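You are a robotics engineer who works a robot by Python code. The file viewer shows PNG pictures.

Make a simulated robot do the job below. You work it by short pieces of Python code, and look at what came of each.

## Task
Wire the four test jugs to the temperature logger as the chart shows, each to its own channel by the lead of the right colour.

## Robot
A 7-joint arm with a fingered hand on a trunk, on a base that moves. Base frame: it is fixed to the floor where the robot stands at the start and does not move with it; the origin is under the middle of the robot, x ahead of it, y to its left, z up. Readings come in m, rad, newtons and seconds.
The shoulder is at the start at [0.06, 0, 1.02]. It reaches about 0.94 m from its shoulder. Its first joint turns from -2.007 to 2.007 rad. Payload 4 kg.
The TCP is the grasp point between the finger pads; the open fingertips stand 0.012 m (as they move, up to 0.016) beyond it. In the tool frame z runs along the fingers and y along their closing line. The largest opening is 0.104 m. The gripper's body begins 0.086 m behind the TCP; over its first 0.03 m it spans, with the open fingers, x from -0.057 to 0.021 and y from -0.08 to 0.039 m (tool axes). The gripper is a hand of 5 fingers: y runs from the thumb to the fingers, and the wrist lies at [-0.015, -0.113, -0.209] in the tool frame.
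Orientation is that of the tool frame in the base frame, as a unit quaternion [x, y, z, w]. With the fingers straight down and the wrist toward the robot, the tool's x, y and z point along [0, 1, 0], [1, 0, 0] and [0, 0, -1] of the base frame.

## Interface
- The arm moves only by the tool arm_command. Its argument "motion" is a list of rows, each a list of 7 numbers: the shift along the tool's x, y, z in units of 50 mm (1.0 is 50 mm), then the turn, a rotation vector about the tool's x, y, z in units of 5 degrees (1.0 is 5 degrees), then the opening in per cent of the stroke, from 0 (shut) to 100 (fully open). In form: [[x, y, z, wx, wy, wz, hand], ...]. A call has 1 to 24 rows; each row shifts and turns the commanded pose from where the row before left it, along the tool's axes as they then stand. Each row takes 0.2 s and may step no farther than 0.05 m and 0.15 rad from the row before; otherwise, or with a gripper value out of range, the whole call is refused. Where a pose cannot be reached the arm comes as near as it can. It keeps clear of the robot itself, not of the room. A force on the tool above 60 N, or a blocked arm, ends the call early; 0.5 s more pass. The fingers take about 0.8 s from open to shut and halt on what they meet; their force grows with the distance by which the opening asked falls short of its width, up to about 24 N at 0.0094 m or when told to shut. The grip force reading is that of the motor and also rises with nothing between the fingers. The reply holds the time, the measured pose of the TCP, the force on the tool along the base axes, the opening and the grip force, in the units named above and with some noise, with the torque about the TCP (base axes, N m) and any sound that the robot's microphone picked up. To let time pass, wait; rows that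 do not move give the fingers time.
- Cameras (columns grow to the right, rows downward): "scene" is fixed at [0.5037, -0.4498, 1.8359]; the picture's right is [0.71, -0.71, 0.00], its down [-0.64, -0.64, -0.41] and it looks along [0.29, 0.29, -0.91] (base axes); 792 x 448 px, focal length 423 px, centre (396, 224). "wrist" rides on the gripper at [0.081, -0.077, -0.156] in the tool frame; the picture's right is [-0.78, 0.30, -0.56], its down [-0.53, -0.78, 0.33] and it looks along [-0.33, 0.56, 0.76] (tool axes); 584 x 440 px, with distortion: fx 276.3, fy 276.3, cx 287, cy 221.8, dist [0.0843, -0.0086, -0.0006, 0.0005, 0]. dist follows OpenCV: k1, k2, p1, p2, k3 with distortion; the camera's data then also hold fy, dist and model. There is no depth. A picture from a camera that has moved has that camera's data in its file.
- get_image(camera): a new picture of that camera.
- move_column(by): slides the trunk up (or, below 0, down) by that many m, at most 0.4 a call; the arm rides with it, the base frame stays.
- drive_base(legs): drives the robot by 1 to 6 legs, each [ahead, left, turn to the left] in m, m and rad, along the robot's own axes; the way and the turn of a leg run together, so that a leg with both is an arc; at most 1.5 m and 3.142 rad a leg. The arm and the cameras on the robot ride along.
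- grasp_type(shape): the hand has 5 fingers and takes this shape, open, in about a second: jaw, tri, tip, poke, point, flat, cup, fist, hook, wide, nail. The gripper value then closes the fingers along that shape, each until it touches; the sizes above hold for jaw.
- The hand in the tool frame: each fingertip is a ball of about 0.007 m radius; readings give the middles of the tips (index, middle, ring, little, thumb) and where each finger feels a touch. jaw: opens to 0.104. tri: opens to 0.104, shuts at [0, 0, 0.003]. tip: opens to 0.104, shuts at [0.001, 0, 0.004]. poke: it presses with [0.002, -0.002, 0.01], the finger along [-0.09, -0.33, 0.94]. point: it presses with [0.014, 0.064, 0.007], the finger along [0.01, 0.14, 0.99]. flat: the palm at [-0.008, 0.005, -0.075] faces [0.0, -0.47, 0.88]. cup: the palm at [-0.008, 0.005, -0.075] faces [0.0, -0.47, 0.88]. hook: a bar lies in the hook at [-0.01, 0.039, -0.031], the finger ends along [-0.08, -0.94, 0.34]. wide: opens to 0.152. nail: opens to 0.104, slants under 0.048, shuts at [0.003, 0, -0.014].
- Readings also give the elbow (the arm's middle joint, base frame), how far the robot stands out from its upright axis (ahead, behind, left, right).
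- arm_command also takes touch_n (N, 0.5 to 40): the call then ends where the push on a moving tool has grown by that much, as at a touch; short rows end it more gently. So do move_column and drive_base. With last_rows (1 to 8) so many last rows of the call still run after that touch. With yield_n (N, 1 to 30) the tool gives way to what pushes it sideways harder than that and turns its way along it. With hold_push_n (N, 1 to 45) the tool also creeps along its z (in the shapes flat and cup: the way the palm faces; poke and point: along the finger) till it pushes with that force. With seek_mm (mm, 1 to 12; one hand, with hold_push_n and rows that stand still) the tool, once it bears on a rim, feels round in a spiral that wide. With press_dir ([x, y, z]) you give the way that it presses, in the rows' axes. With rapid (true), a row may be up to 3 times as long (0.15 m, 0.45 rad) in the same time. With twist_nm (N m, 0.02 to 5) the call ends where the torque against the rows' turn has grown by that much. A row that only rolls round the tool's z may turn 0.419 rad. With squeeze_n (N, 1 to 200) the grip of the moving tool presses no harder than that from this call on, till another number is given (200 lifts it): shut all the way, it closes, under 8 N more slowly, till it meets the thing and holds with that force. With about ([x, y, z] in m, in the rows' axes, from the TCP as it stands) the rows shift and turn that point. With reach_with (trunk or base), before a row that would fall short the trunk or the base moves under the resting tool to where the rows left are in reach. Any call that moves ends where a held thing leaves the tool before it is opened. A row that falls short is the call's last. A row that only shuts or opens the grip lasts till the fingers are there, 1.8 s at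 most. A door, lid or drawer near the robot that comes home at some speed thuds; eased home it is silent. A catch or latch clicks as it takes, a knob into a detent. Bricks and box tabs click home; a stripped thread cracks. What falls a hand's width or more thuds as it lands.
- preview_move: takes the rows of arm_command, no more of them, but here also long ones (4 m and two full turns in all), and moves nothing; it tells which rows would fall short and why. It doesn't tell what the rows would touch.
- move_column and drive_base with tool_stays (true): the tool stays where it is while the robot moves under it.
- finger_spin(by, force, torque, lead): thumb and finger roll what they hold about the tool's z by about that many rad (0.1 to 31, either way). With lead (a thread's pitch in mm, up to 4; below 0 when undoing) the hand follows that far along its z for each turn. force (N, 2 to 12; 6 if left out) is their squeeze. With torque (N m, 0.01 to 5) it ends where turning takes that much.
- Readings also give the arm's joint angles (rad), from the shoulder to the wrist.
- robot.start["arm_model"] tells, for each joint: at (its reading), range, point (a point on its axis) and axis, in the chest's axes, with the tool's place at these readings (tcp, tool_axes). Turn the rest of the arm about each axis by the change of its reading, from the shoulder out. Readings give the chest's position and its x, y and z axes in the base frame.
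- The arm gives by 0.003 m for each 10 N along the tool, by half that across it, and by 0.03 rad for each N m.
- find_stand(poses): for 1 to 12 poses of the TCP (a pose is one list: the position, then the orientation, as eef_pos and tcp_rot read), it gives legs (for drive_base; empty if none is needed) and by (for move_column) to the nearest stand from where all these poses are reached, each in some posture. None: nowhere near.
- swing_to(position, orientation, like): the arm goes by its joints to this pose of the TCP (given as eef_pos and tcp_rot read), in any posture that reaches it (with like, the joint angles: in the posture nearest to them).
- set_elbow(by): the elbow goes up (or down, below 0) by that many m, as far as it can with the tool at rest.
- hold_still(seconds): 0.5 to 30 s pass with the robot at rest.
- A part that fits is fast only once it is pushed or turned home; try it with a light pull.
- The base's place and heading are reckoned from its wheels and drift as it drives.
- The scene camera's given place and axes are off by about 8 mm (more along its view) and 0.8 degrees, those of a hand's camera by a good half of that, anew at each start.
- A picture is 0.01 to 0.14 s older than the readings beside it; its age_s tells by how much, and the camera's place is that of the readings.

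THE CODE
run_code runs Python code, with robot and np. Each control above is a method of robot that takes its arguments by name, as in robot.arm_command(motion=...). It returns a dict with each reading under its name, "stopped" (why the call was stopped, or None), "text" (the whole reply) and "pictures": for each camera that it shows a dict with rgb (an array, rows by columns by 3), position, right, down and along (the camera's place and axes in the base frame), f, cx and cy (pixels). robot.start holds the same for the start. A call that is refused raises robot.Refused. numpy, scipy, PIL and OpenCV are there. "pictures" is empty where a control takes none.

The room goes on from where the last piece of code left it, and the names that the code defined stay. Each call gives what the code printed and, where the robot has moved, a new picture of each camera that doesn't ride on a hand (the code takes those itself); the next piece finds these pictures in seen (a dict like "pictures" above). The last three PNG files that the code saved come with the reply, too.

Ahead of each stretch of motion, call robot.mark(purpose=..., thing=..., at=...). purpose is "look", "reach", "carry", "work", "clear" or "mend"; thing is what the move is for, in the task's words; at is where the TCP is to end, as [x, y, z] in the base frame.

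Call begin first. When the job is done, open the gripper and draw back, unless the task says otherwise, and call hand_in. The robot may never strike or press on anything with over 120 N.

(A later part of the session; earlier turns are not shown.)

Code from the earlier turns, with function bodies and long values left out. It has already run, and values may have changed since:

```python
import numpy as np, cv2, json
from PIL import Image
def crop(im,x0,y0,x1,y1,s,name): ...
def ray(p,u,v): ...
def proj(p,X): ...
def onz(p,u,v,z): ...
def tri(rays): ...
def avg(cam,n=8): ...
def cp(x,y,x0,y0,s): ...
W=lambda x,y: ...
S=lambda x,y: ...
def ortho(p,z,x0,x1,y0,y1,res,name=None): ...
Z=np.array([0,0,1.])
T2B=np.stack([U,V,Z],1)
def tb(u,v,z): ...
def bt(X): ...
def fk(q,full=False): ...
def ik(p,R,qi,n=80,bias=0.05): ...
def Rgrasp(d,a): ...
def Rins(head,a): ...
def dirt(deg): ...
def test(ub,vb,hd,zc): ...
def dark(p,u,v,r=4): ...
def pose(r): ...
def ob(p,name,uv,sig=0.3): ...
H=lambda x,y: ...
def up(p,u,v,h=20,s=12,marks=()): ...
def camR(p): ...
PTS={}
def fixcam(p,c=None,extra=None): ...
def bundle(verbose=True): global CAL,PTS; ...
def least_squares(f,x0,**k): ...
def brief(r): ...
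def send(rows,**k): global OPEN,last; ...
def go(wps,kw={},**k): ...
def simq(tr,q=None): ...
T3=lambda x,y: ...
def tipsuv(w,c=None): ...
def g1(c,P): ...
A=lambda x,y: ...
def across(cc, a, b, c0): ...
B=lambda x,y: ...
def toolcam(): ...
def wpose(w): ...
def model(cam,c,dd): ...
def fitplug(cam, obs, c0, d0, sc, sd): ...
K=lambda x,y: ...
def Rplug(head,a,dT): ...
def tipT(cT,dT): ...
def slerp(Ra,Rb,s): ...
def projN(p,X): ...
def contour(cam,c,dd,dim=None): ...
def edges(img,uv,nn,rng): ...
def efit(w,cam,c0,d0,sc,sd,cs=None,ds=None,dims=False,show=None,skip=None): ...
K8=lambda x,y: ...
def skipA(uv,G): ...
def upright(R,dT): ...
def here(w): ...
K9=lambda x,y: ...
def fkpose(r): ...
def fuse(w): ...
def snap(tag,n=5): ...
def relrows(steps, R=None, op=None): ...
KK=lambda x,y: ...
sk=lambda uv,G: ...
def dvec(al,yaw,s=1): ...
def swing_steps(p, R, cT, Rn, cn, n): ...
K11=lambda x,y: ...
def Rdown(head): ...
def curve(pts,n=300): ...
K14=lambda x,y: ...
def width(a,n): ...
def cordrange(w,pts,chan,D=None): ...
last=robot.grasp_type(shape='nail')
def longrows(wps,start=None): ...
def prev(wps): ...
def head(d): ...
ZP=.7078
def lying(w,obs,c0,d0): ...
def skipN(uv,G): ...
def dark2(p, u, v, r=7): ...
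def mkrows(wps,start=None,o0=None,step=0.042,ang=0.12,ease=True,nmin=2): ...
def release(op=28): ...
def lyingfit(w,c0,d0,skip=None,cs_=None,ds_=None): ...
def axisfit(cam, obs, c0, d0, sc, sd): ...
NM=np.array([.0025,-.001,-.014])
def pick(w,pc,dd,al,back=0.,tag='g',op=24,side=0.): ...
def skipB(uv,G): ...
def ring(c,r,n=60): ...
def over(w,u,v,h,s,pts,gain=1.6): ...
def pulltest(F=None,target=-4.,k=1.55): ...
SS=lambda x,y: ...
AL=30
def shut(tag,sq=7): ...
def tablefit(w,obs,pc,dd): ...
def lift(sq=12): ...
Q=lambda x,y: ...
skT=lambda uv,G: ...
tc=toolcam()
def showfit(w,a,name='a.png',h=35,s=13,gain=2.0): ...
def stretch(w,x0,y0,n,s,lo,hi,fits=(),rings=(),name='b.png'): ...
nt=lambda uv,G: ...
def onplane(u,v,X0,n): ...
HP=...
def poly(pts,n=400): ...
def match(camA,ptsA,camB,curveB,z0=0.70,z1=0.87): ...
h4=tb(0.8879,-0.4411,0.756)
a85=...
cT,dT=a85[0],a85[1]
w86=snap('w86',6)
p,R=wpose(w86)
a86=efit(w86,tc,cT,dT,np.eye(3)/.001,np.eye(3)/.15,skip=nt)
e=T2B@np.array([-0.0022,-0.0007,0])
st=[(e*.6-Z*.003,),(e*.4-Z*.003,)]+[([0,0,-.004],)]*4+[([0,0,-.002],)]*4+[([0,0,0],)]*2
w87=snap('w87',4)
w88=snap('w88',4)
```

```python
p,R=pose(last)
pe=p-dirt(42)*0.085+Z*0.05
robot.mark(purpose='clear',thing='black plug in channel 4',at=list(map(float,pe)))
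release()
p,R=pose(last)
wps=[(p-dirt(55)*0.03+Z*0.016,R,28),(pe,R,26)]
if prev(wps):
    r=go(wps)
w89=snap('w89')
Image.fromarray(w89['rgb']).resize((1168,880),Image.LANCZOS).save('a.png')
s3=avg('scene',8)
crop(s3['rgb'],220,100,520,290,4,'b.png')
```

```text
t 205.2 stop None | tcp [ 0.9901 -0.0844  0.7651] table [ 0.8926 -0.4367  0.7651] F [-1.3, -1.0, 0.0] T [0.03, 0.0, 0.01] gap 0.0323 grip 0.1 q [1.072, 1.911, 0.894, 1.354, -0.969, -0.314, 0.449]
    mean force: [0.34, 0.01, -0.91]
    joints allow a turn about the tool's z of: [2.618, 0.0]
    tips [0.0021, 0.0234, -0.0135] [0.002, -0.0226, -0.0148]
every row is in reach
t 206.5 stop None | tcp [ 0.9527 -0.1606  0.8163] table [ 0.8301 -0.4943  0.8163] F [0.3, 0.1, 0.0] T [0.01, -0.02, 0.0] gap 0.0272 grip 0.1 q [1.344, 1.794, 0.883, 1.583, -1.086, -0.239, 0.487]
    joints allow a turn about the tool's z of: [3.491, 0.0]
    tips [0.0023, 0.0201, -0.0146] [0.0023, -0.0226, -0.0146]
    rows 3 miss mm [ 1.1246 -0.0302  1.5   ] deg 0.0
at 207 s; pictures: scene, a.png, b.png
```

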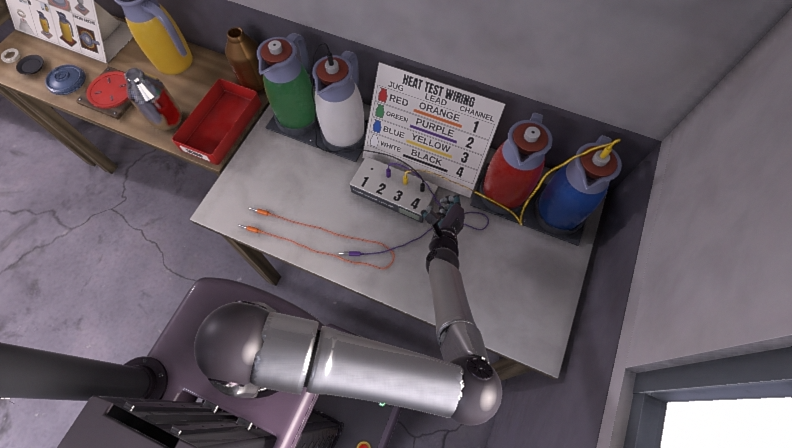

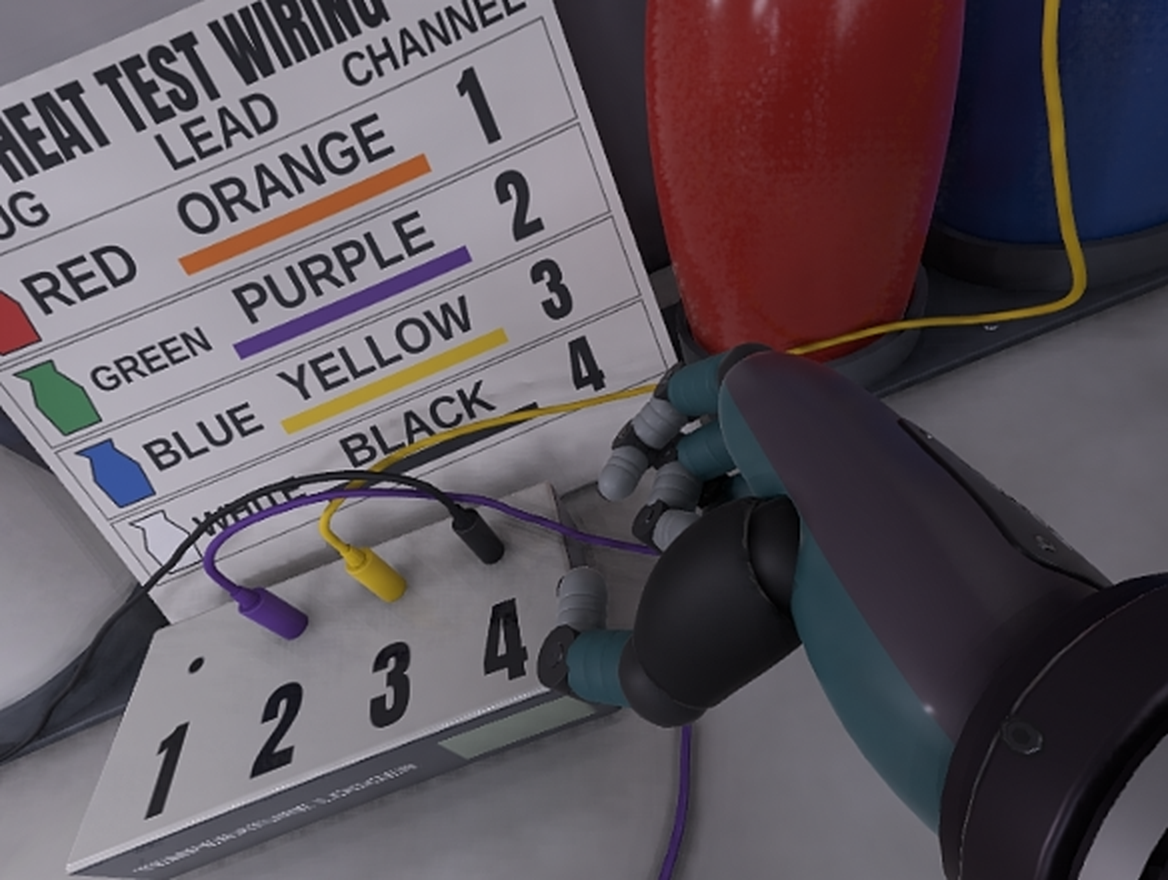

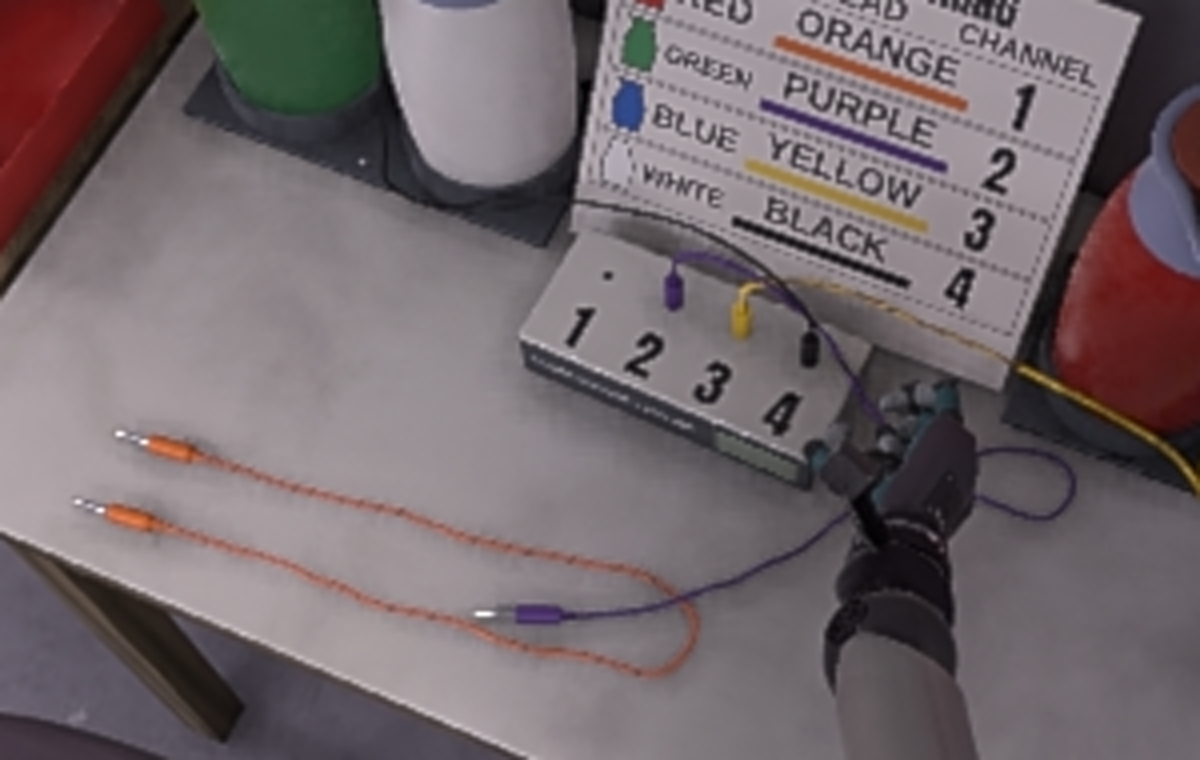

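```python
pO=tb(0.6553,-0.0275,ZP); dO=dirt(97)
Rg=Rgrasp(dO,AL); pg=pO-Rg@NM
p,R=pose(last)
wps=[(tb(0.74,-0.30,0.83),slerp(R,Rg,0.5),24),(tb(0.665,-0.07,0.77),slerp(R,Rg,0.95),24),(pg+Z*0.03,Rg,24)]
print(prev(wps+[(pg,Rg,24)]))
rows,tr=mkrows(wps); print(len(rows))
cA=np.array([0.0035,-0.002,-0.011]); dA_=dvec(30,0); tA=tipT(cA,dA_); print(dA_)
for hd in (-35,-25,-10,5,20):
    Ri=Rins(hd,AL)
    w2=[(pg,Rg,24),(pg+Z*.03,Rg,0),(tb(0.72,-0.13,0.80),slerp(Rg,Ri,.5),0),(PTS['h1']+T2B@np.array([-0.08,0.03,0.02])-Ri@tA,Ri,0),(PTS['h1']+Z*.012-Ri@tA,Ri,0),(PTS['h1']-Z*.042-Ri@tA,Ri,0)]
    print(hd,prev(wps+w2))
    pe=PTS['h1']-Z*.034-Ri@tA
    print('   ',{k_:bt(pe+Ri@np.array(v_[0])).round(3) for k_,v_ in HP.items() if k_ in('pip','cam','wrist')},bt(pe+Ri@np.array([0,-0.045,-0.03])).round(3))
```

```text
every row is in reach
True
13
[0.866 0.    0.5  ]
every row is in reach
-35 True
    {'pip': array([ 0.901, -0.221,  0.78 ]), 'cam': array([ 0.717, -0.244,  0.773]), 'wrist': array([ 0.698, -0.274,  0.883])} [ 0.858 -0.303  0.781]
every row is in reach
-25 True
    {'pip': array([ 0.892, -0.221,  0.78 ]), 'cam': array([ 0.714, -0.275,  0.773]), 'wrist': array([ 0.701, -0.308,  0.883])} [ 0.863 -0.309  0.781]
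every row is in reach
-10 True
    {'pip': array([ 0.877, -0.224,  0.78 ]), 'cam': array([ 0.72 , -0.322,  0.773]), 'wrist': array([ 0.716, -0.358,  0.883])} [ 0.873 -0.316  0.781]
every row is in reach
5 True
    {'pip': array([ 0.864, -0.23 ,  0.78 ]), 'cam': array([ 0.738, -0.365,  0.773]), 'wrist': array([ 0.743, -0.401,  0.883])} [ 0.884 -0.32   0.781]
every row is in reach
20 True
    {'pip': array([ 0.853, -0.239,  0.78 ]), 'cam': array([ 0.766, -0.403,  0.773]), 'wrist': array([ 0.78 , -0.436,  0.883])} [ 0.896 -0.322  0.781]
at 207 s; pictures: scene
```

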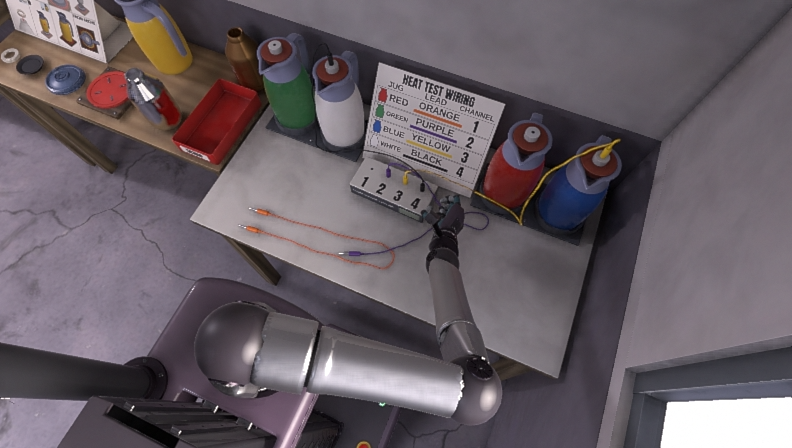

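```python
robot.mark(purpose='reach',thing='plug of the orange lead',at=list(map(float,pg)))
r=go(wps)
w90=snap('w90')
Image.fromarray(w90['rgb']).resize((1168,880),Image.LANCZOS).save('a.png')
crop(w90['rgb'],190,210,310,310,8,'b.png')
```

```text
t 210.3 stop None | tcp [0.6187 0.2155 0.728 ] table [ 0.6548 -0.0228  0.728 ] F [0.2, 0.1, 0.0] T [-0.02, -0.01, 0.0] gap 0.0246 grip 0.1 q [0.026, 1.747, 0.672, 1.719, -0.019, -0.866, -0.255]
    joints allow a turn about the tool's z of: [2.443, -5.934]
    tips [0.001, 0.0207, -0.0131] [0.0015, -0.0195, -0.0146]
    rows 13 miss mm [-0.793  -0.5673  3.5744] deg 0.29
at 210 s; pictures: scene, a.png, b.png
```

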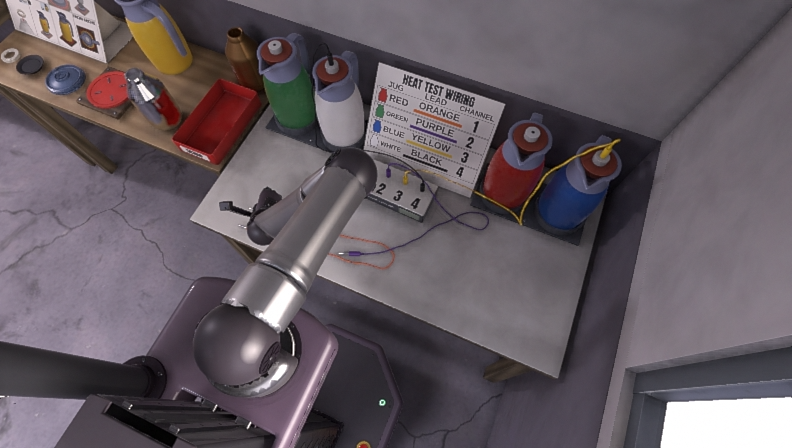

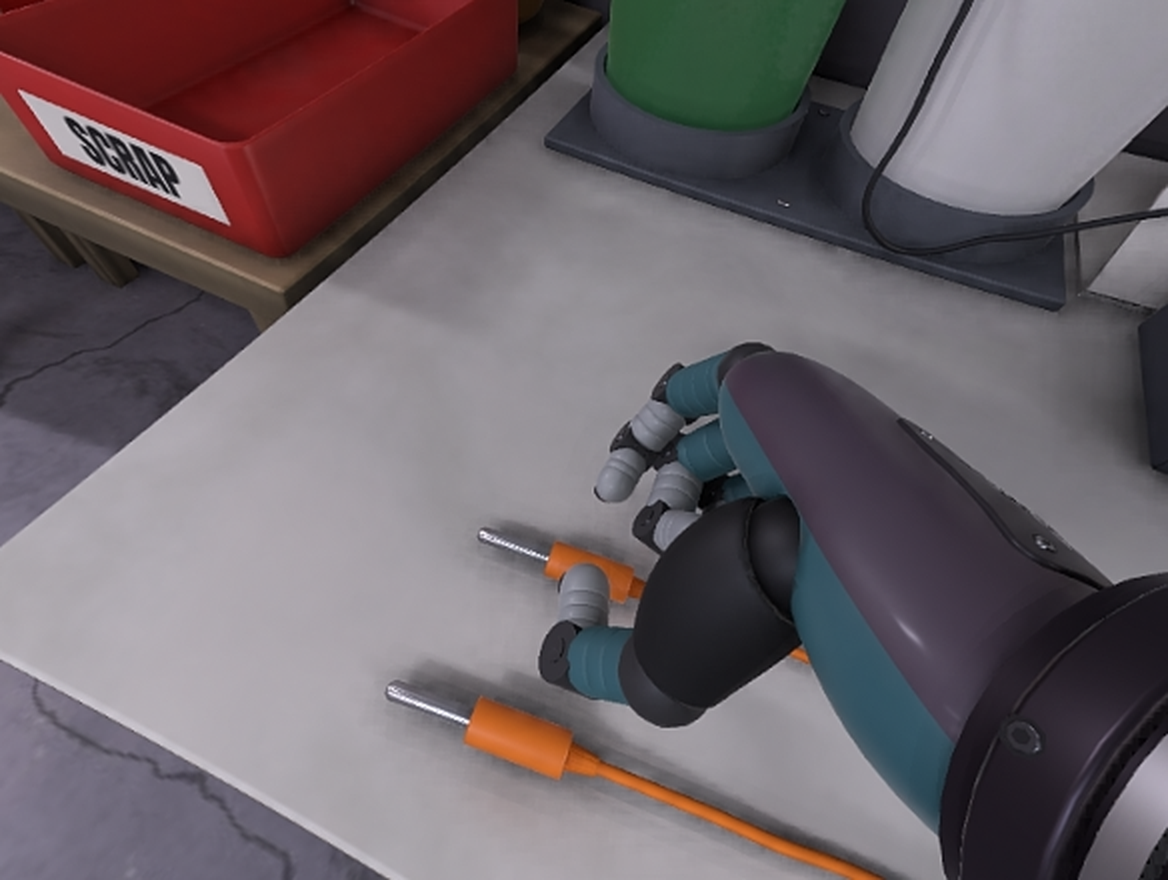

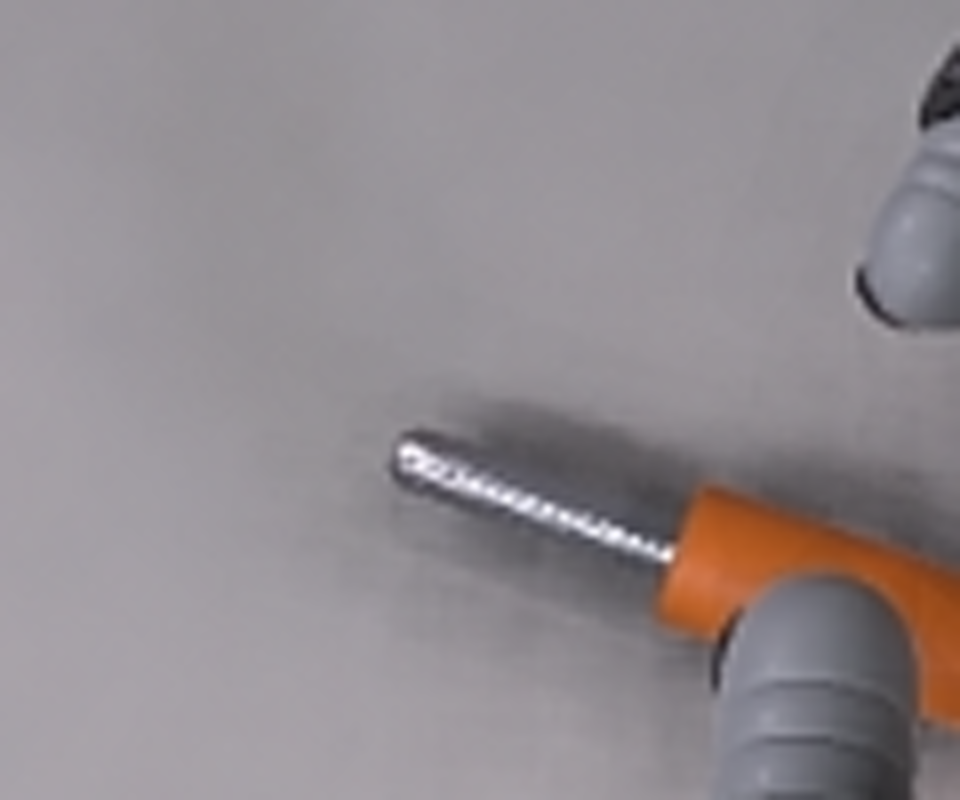

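```python
print('A')
pO2,dO2=lying(w90,{'ft':cp(706,484,190,210,8),'fb':cp(658,618,190,210,8),'rt':(633.5/2-.25,568/2-.25),'rb':(624/2-.25,603/2-.25),'tip':cp(392,457,190,210,8)},pO,dO)
print('B')
pO3,dO3=lying(w90,{'ft':(481/2-.25,696/2-.25),'fb':(466/2-.25,742/2-.25),'rt':(573/2-.25,731/2-.25),'rb':(560/2-.25,780/2-.25),'tip':(386/2-.25,688/2-.25)},tb(0.595,-0.029,ZP),dO)
p,R=wpose(w90)
showfit(w90,(R.T@(pO2-p),R.T@dO2),h=50,s=9,gain=1.2)
```

```text
A
  res px [-0.3 -0.1 -0.1  0.6  0.5 -0.3 -0.1  0.1 -0.1 -0.4]
  at [ 0.6542 -0.0276  0.7078] head 96.88430543211216
B
  res px [ 0.2 -0.1 -1.   0.5  0.4 -0.4  0.1 -0.   0.4 -0.1]
  at [ 0.5944 -0.0294  0.7078] head 97.1507851103951
at 210 s; pictures: a.png
```

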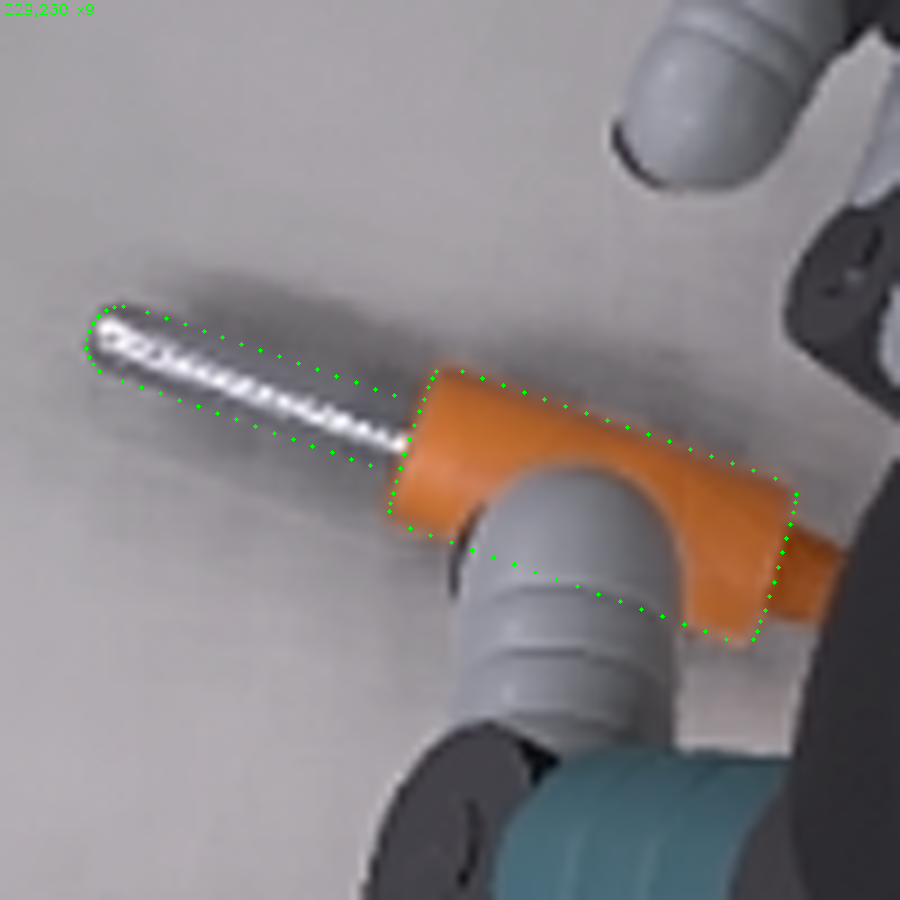

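```python
w91,pg=pick(w90,pO2,dO2,AL,back=0.003,tag='w91')
p,R=wpose(w91)
tips=[bt(p+R@np.array(last['fingertips'][i])) for i in (0,4)]; print(tips)
if last['stopped'] and min(t[2] for t in tips)<0.7102:
    w92=shut('w92')
else: w92=w91
crop(w92['rgb'],220,215,340,315,8,'b.png')
```

```text
t 211.1 stop None | tcp [0.621  0.2124 0.7008] table [ 0.6558 -0.0265  0.7008] F [0.3, -0.7, 0.0] T [0.0, -0.02, 0.0] gap 0.0246 grip 0.1 q [0.023, 1.803, 0.649, 1.649, -0.061, -0.838, -0.234]
    joints allow a turn about the tool's z of: [2.094, -5.76]
    tips [0.001, 0.0207, -0.0131] [0.0015, -0.0195, -0.0146]
t 212.3 stop stopped in row 4: the force on the tool changed by as much as was asked; the commanded pose now lies on the row's line, as far along as the tool got | tcp [0.6191 0.2125 0.6945] table [ 0.654  -0.0258  0.6945] F [0.1, 0.3, 0.9] T [-0.03, -0.02, 0.0] gap 0.0245 grip 0.1 q [0.028, 1.82, 0.656, 1.635, -0.065, -0.834, -0.246]
    touch: [[-0.0033, 0.023, -0.0087], -, -, -, -]
    joints allow a turn about the tool's z of: [2.094, -5.76]
    stopped in row 4: the force on the tool changed by as much as was asked; the commanded pose now lies on the row's line, as far along as the tool got
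    tips [0.0019, 0.0201, -0.0142] [0.0015, -0.0195, -0.0146]
[array([ 0.6765, -0.0286,  0.7082]), array([ 0.6373, -0.0341,  0.7084])]
t 214.2 stop None | tcp [0.6191 0.2124 0.6942] table [ 0.654  -0.0259  0.6942] F [-0.3, 0.6, 2.6] T [0.02, -0.03, 0.01] gap 0.0084 grip 5.1 q [0.028, 1.822, 0.656, 1.634, -0.068, -0.834, -0.244]
    mean force: [-0.11, 0.05, 2.38]
    touch: [[0.0025, 0.0084, -0.0121], -, -, -, [0.0017, -0.0093, -0.014]]
    joints allow a turn about the tool's z of: [2.094, -5.76]
    tips [0.003, 0.0099, -0.0141] [0.0031, -0.0128, -0.0151]
    ball heights [np.float64(0.0075), np.float64(0.0084)]
at 214 s; pictures: scene, b.png
```

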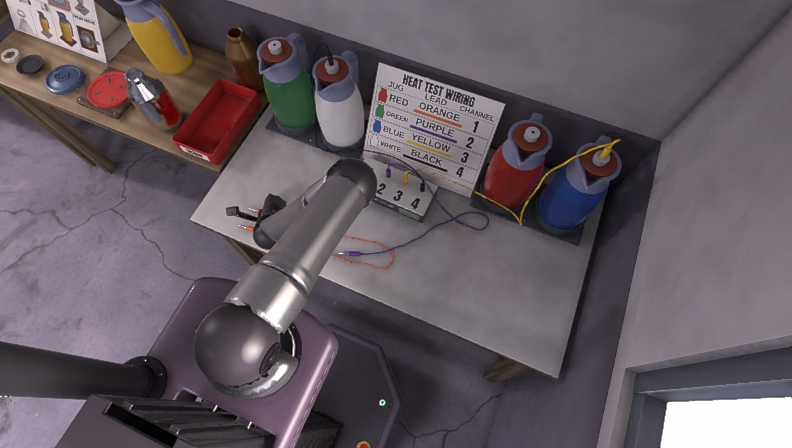

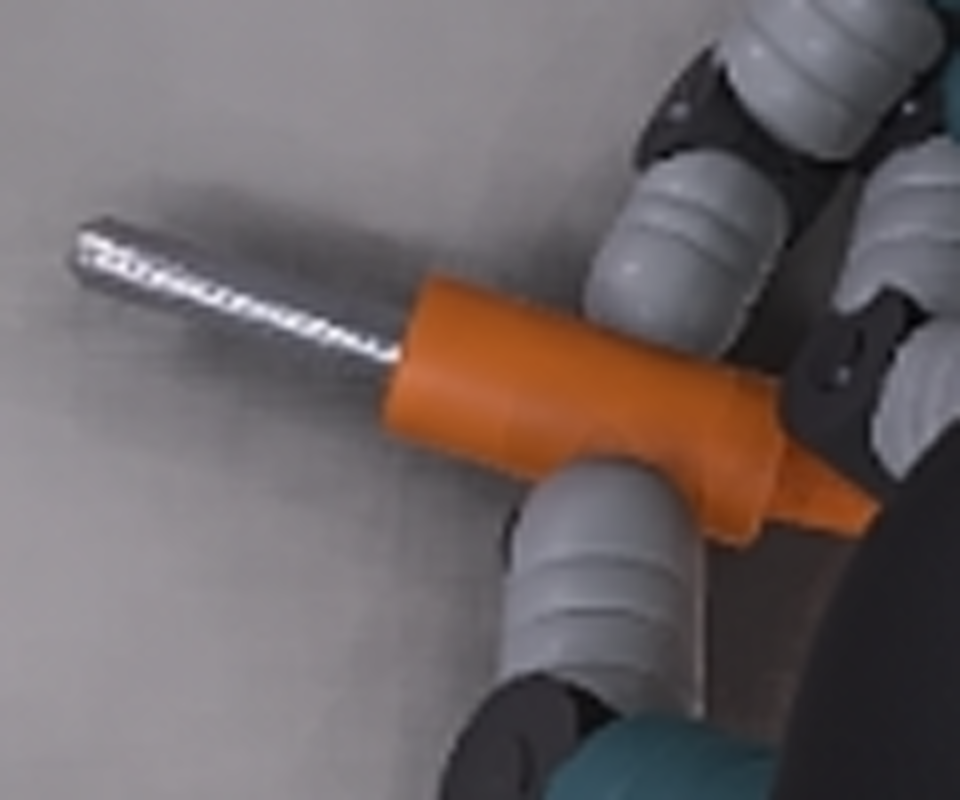

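```python
oO={'ft':cp(430,272,220,215,8),'fb':cp(381,430,220,215,8),'rt':cp(785,385,220,215,8),'rb':cp(750,548,220,215,8),'tip':cp(70,245,220,215,8)}
c0,d0=tablefit(w92,oO,pO2,dO2)
robot.mark(purpose='carry',thing='orange plug to channel 1',at=list(map(float,PTS['h1']+Z*0.012-Rins(-25,AL)@tipT(c0,d0))))
r=send(relrows([([0,0,0],),([0,0,.005],),([0,0,.009],),([0,0,.014],)],op=0),squeeze_n=12)
sq=23 if last['grip_force']<8 else 12
print(sq)
w93=snap('w93')
a93=efit(w93,tc,c0,d0,np.eye(3)/.001,np.eye(3)/.1,skip=skipN)
showfit(w93,a93,h=55,s=8,gain=1.2)
```

```text
res px [-0.1 -0.  -0.3 -0.   0.9  0.  -0.5 -0.1  0.   0.1]
  in hand [ 0.0061 -0.0012 -0.0114] [ 0.867  -0.0187  0.4979]
t 215.5 stop None | tcp [0.6211 0.2122 0.722 ] table [ 0.6558 -0.0268  0.722 ] F [-0.4, -0.1, -0.5] T [0.01, 0.0, 0.01] gap 0.0073 grip 5.8 q [0.035, 1.754, 0.668, 1.712, -0.019, -0.853, -0.26]
    touch: [[0.0025, 0.0061, -0.0117], -, -, -, [0.003, -0.0081, -0.0138]]
    joints allow a turn about the tool's z of: [2.443, -5.76]
    tips [0.0031, 0.0093, -0.0131] [0.0031, -0.0128, -0.0151]
23
  c [ 0.0058 -0.0007 -0.0103] d [0.8582 0.0206 0.5129] alpha 30.9 yaw 1.2 sd [0.0002 0.0003 0.0005 0.0098 0.0052 0.0099] dim  {np.str_('bodyb'): -0.1, np.str_('bodyt'): -0.1, np.str_('front'): -0.02, np.str_('pinb'): -0.0, np.str_('pint'): 0.0, np.str_('rear'): 0.32, np.str_('tip'): -0.31}
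at 215 s; pictures: scene, a.png
```

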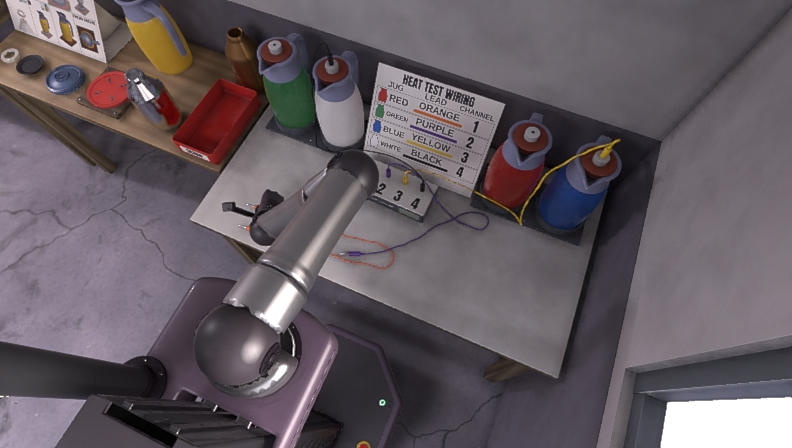

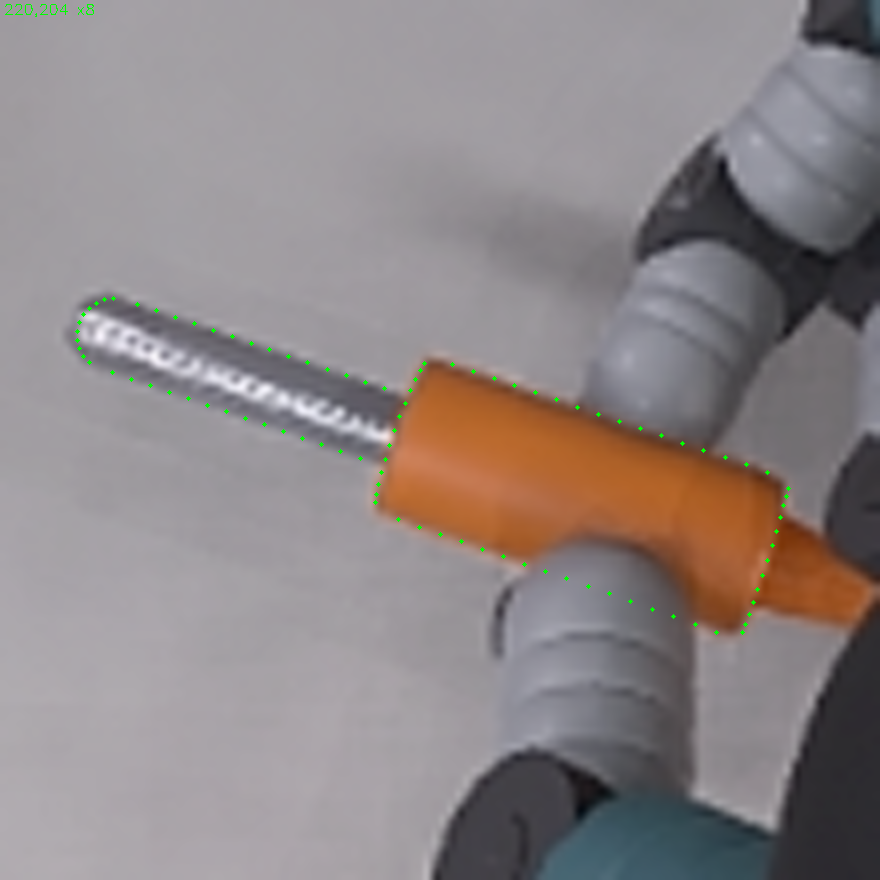

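```python
cT,dT=a93[0],a93[1]; tT=tipT(cT,dT)
Ri=Rins(-25,29)
p,R=pose(last)
h1=PTS['h1']
ph=h1+Z*0.015-Ri@tT
wps=[(tb(0.70,-0.10,0.785),slerp(R,Ri,0.4),0),(tb(0.80,-0.225,0.828),slerp(R,Ri,0.88),0),(ph,Ri,0)]
rows,tr=mkrows(wps); print(len(rows))
for t in tr:
    q={k_:bt(t[0]+t[1]@np.array(v_[0])) for k_,v_ in HP.items()}; q['tip']=bt(t[0]+t[1]@tT)
    print(q['tip'].round(3),q['pip'].round(3),q['cam'].round(3))
if prev(wps):
    r=send(rows+[[0,0,0,0,0,0,0]],squeeze_n=sq)
    w94=snap('w94',6)
    Image.fromarray(w94['rgb']).resize((1168,880),Image.LANCZOS).save('a.png')
    crop(w94['rgb'],190,205,340,315,7,'b.png')
```

```text
17
[0.651 0.014 0.737] [ 0.706 -0.037  0.767] [ 0.578 -0.043  0.902]
[0.653 0.005 0.743] [ 0.708 -0.041  0.781] [ 0.573 -0.042  0.908]
[ 0.657 -0.007  0.75 ] [ 0.712 -0.046  0.795] [ 0.568 -0.044  0.913]
[ 0.663 -0.02   0.756] [ 0.716 -0.053  0.808] [ 0.564 -0.048  0.916]
[ 0.669 -0.035  0.761] [ 0.72  -0.06   0.819] [ 0.562 -0.054  0.916]
[ 0.677 -0.051  0.766] [ 0.725 -0.068  0.829] [ 0.561 -0.062  0.915]
[ 0.686 -0.068  0.769] [ 0.731 -0.077  0.836] [ 0.561 -0.073  0.911]
[ 0.695 -0.087  0.773] [ 0.736 -0.087  0.843] [ 0.561 -0.086  0.907]
[ 0.706 -0.109  0.776] [ 0.741 -0.1    0.849] [ 0.562 -0.103  0.9  ]
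[ 0.718 -0.132  0.78 ] [ 0.747 -0.113  0.853] [ 0.566 -0.123  0.892]
[ 0.733 -0.155  0.783] [ 0.755 -0.128  0.856] [ 0.572 -0.145  0.883]
[ 0.751 -0.178  0.785] [ 0.767 -0.144  0.856] [ 0.584 -0.169  0.873]
[ 0.772 -0.2    0.785] [ 0.782 -0.16   0.855] [ 0.6   -0.192  0.863]
[ 0.799 -0.221  0.784] [ 0.803 -0.176  0.851] [ 0.622 -0.215  0.852]
[ 0.836 -0.245  0.78 ] [ 0.836 -0.195  0.844] [ 0.657 -0.241  0.84 ]
[ 0.874 -0.265  0.774] [ 0.871 -0.213  0.836] [ 0.692 -0.264  0.828]
[ 0.895 -0.276  0.771] [ 0.89  -0.222  0.831] [ 0.712 -0.276  0.822]
every row is in reach
t 219.5 stop None | tcp [0.9427 0.0643 0.8164] table [ 0.9022 -0.281   0.8164] F [0.4, 0.0, -0.3] T [-0.01, -0.02, -0.05] gap 0.0066 grip 10.1 q [-0.222, 1.405, -0.101, 1.604, -0.101, -1.047, -1.126]
    touch: [[0.0031, 0.0051, -0.0132], -, -, -, [0.0035, -0.0076, -0.0141]]
    joints allow a turn about the tool's z of: [2.793, -4.189]
    tips [0.0018, 0.0083, -0.0132] [0.0042, -0.0136, -0.0155]
at 220 s; pictures: scene, a.png, b.png
```

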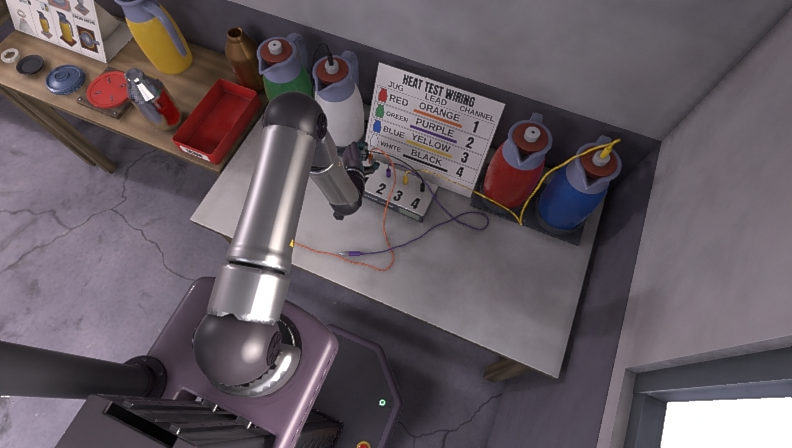

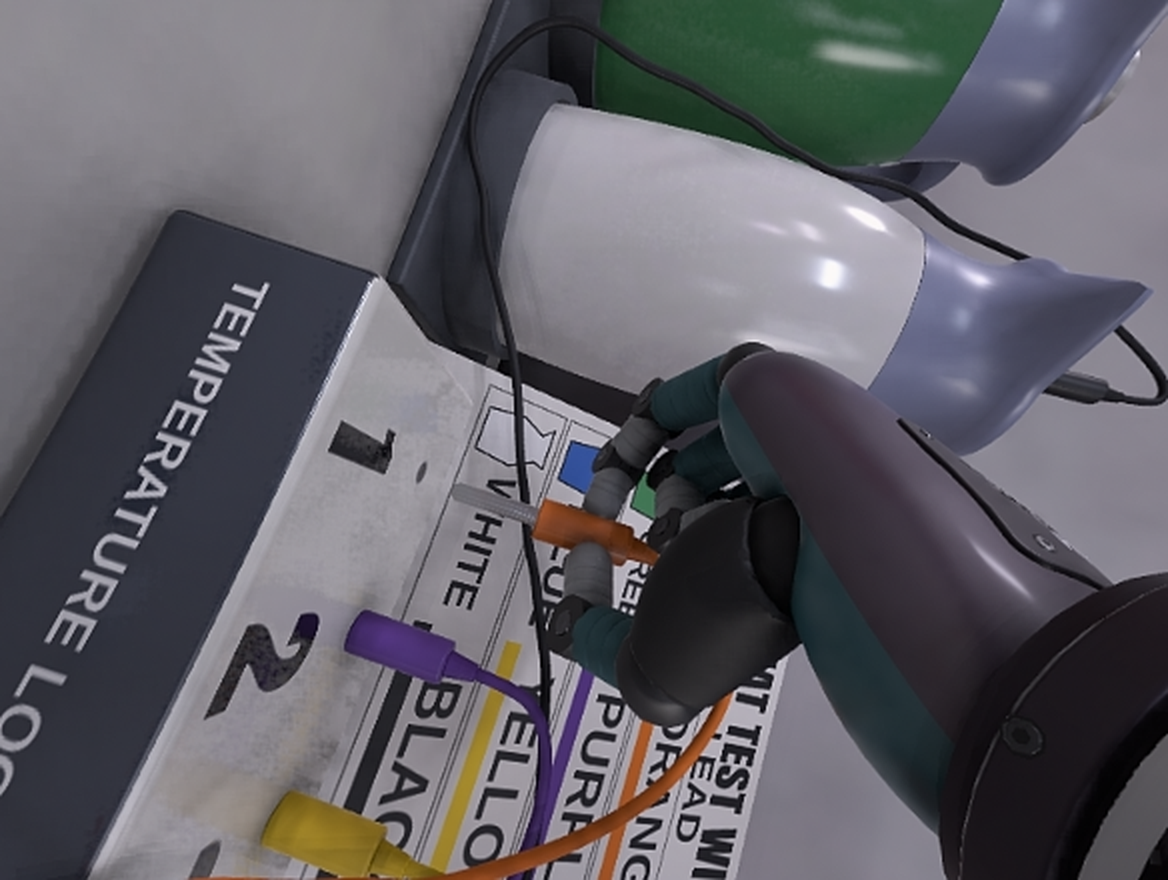

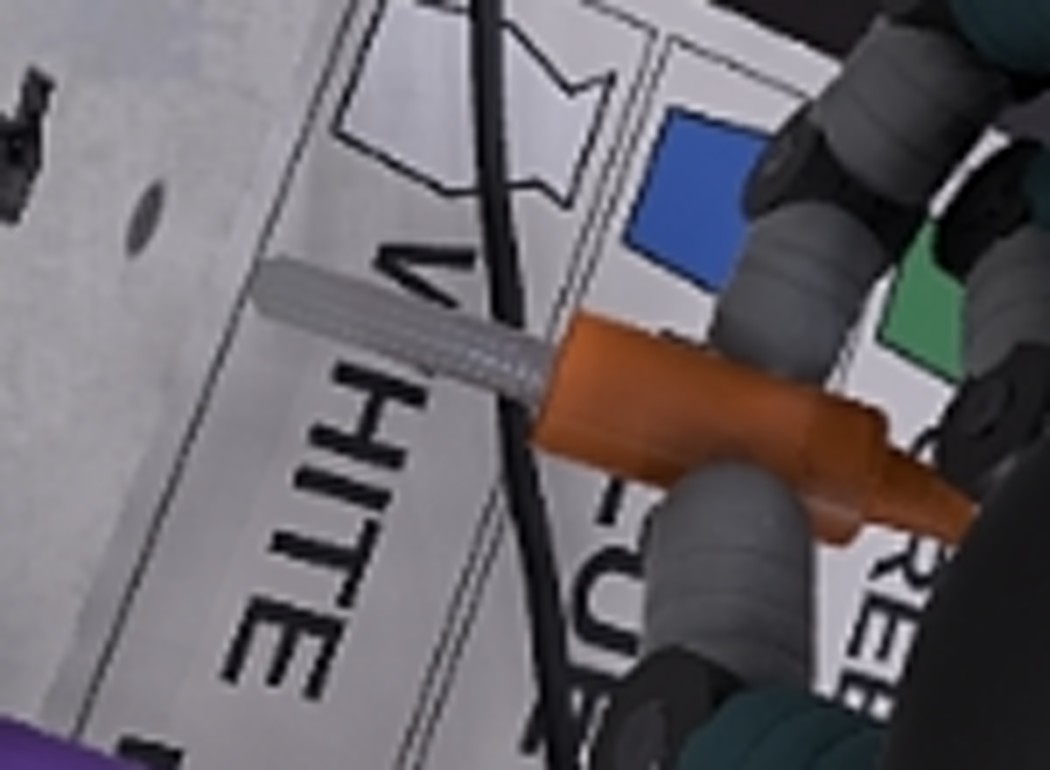

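```python
oO={'ft':cp(578,310,190,205,7),'fb':cp(530,445,190,205,7),'rt':cp(890,412,190,205,7),'rb':cp(850,546,190,205,7),'tip':cp(253,282,190,205,7)}
c0,d0=fitplug(tc,oO,cT,dT,np.eye(3)/.0008,np.eye(3)/.15)
print(c0,d0)
a94=efit(w94,tc,cT,dT,np.eye(3)/.0008,np.eye(3)/.15,cs=c0,ds=d0,skip=skipN)
showfit(w94,a94,h=55,s=8,gain=1.2)
p,R=wpose(w94)
for c_,d_ in ((c0,d0),(a94[0],a94[1])): print('tip',bt(p+R@tipT(c_,d_)),'dir',T2B.T@R@d_,'cen',bt(p+R@c_))
wc=fixcam(w94); q=cp(144,218,190,205,7); print(q,proj(wc,h1))
o_,d_=ray(wc,*q); s_=(h1-o_)@d_; print('hole by ray',bt(o_+s_*d_),bt(h1))
```

```text
res px [-0.2 -0.2  0.3  0.2  0.  -0.4 -0.1  0.4  0.2 -0. ]
[ 0.0063 -0.0011 -0.0099] [ 0.9148 -0.065   0.3987]
  c [ 0.007  -0.0015 -0.0101] d [ 0.9235 -0.0674  0.3776] alpha 22.2 yaw -3.9 sd [0.0001 0.0002 0.0004 0.0108 0.0053 0.0096] dim  {np.str_('bodyb'): 0.0, np.str_('bodyt'): 0.02, np.str_('front'): -0.01, np.str_('pinb'): -0.01, np.str_('pint'): -0.0, np.str_('rear'): 0.01, np.str_('tip'): -0.05}
tip [ 0.8864 -0.2781  0.7714] dir [-0.1162 -0.0198 -0.993 ] cen [ 0.8917 -0.2772  0.817 ]
tip [ 0.8848 -0.2779  0.7709] dir [-0.1378 -0.0122 -0.9904] cen [ 0.8911 -0.2773  0.8165]
(210.14285714285714, 235.71428571428572) [209.4337 236.6362]
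hole by ray [ 0.895  -0.2756  0.7563] [ 0.895  -0.2764  0.7561]
at 220 s; pictures: a.png
```

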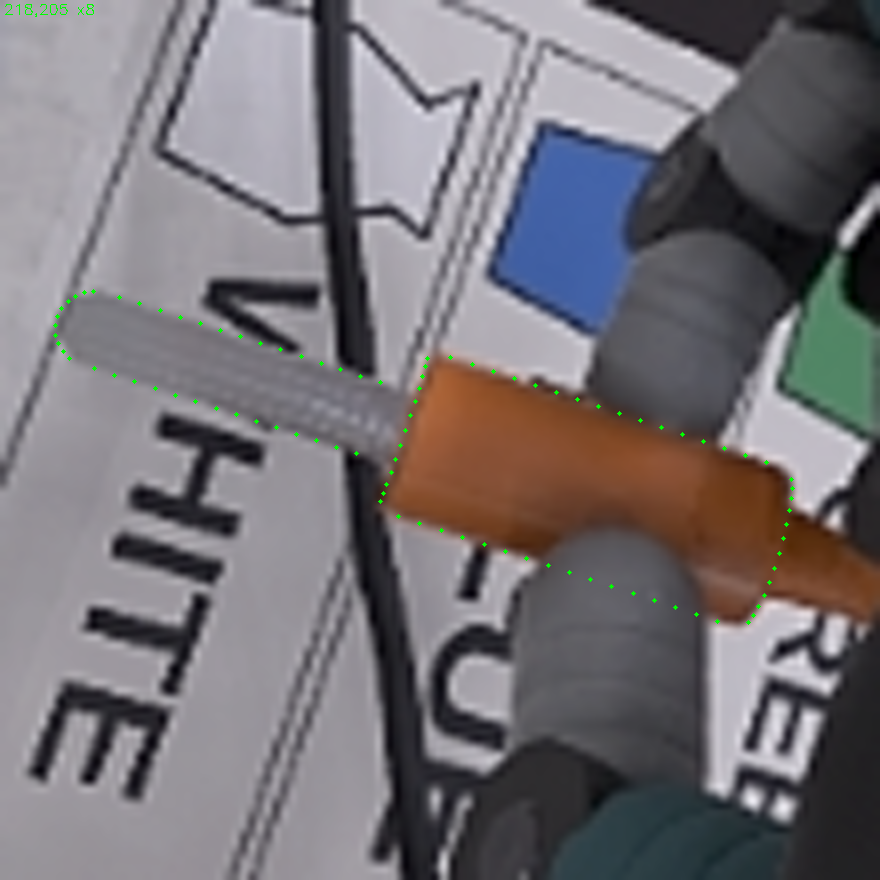

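```python
cT=(c0+a94[0])/2; dT=(d0+a94[1]); dT/=np.linalg.norm(dT); tT=tipT(cT,dT)
e=tb(0.8946,-0.2757,0)-(p+R@tT); e[2]=0; print(T2B.T@e)
robot.mark(purpose='work',thing='orange plug into channel 1',at=list(map(float,h1+Z*0.016-R@cT)))
st=[(e*.45-Z*.003,),(e*.4-Z*.003,),(e*.15-Z*.003,)]+[([0,0,-.003],)]*5
r=send(relrows(st,R),touch_n=2.5)
w95=snap('w95',6)
p,R=wpose(w95)
a95=efit(w95,tc,cT,dT,np.eye(3)/.0008,np.eye(3)/.15,skip=lambda uv,G:skipN(uv,G)|np.array([g=='tip' for g in G])|(uv[:,0]<242))
print('tip',bt(p+R@tipT(a95[0],a95[1])),'dir',T2B.T@R@a95[1],'centre',bt(p+R@a95[0]))
showfit(w95,a95,h=55,s=8,gain=1.2)
```

```text
[0.009  0.0023 0.    ]
t 221.5 stop stopped in row 7: the force on the tool changed by as much as was asked; the commanded pose now lies on the row's line, as far along as the tool got | tcp [0.9511 0.0702 0.8016] table [ 0.9121 -0.2785  0.8016] F [-0.5, 0.0, 1.2] T [-0.01, 0.02, -0.02] gap 0.0065 grip 12.6 q [-0.222, 1.452, -0.099, 1.532, -0.098, -1.023, -1.122]
    touch: [[0.0038, 0.0052, -0.012], -, -, -, [0.0024, -0.0081, -0.0146]]
    joints allow a turn about the tool's z of: [2.269, -4.014]
    stopped in row 7: the force on the tool changed by as much as was asked; the commanded pose now lies on the row's line, as far along as the tool got
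    tips [0.0018, 0.0083, -0.0132] [0.0034, -0.0144, -0.0147]
  c [ 0.0061 -0.001  -0.01  ] d [0.9115 0.0124 0.411 ] alpha 24.3 yaw 0.7 sd [0.0003 0.0003 0.0005 0.0136 0.0134 0.0265] dim  {np.str_('bodyb'): 0.08, np.str_('bodyt'): -0.02, np.str_('front'): 0.0, np.str_('pinb'): -0.02, np.str_('pint'): -0.01, np.str_('rear'): 0.1}
tip [ 0.8984 -0.2717  0.7558] dir [-0.0728  0.0474 -0.9962] centre [ 0.9017 -0.2739  0.8017]
at 222 s; pictures: scene, a.png
```

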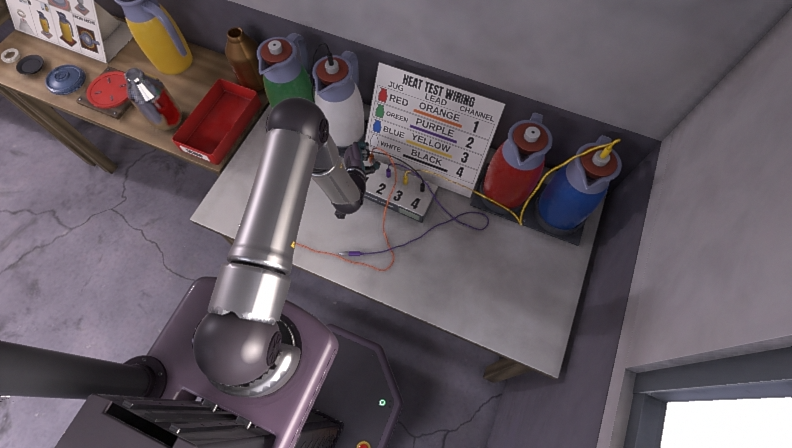

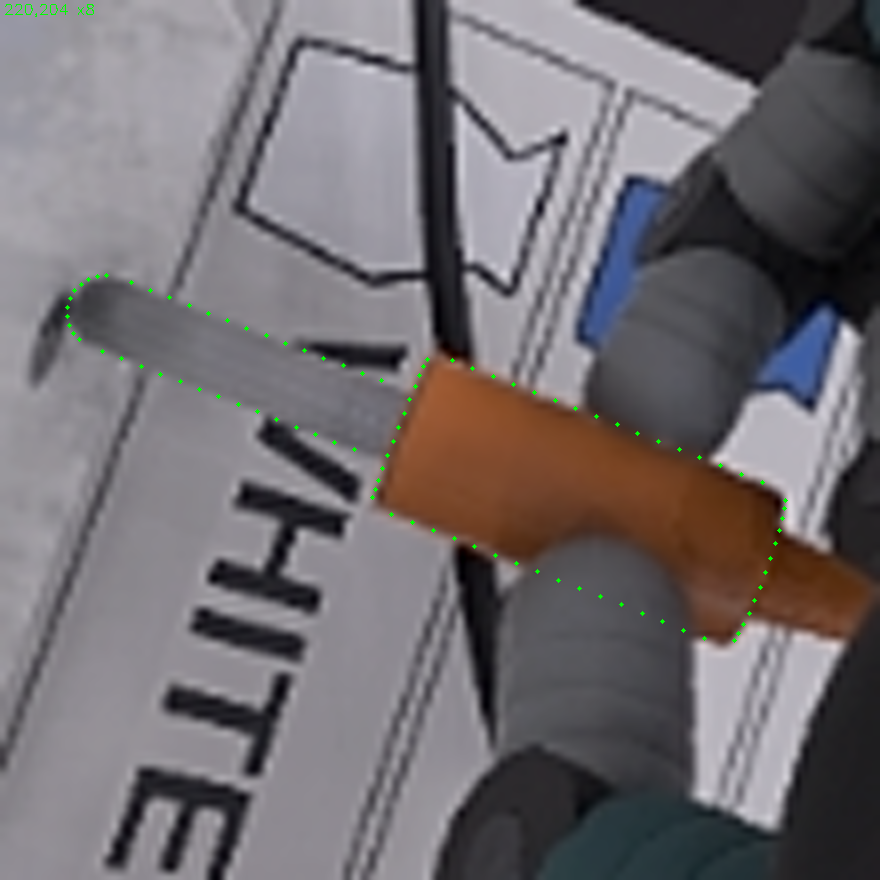

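```python
w96=snap('w96',10)
stretch(w96,208,226,36,24,30,170,name='b.png')
a96=efit(w96,tc,cT,dT,np.eye(3)/.0008,np.eye(3)/.15,cs=a95[0],ds=a95[1],skip=skipN)
p,R=wpose(w96)
print('tip',bt(p+R@tipT(a96[0],a96[1])),'dir',T2B.T@R@a96[1],'centre',bt(p+R@a96[0]))
stretch(w96,208,226,36,24,30,170,fits=[(a96[0],a96[1])],rings=[ring(h1,0.0035,24)],name='a.png')
print(bt(fixcam(w96)['position']))
```

```text
c [ 0.0059 -0.0009 -0.0099] d [0.9011 0.0245 0.4329] alpha 25.7 yaw 1.4 sd [0.0002 0.0002 0.0005 0.0097 0.0051 0.0099] dim  {np.str_('bodyb'): 0.0, np.str_('bodyt'): -0.0, np.str_('front'): -0.0, np.str_('pinb'): -0.01, np.str_('pint'): 0.0, np.str_('rear'): 0.17, np.str_('tip'): 0.06}
tip [ 0.8998 -0.2717  0.7559] dir [-0.0457  0.0481 -0.9978] centre [ 0.9019 -0.2739  0.8018]
[ 0.7125 -0.2744  0.8049]
at 222 s; pictures: b.png, a.png
```

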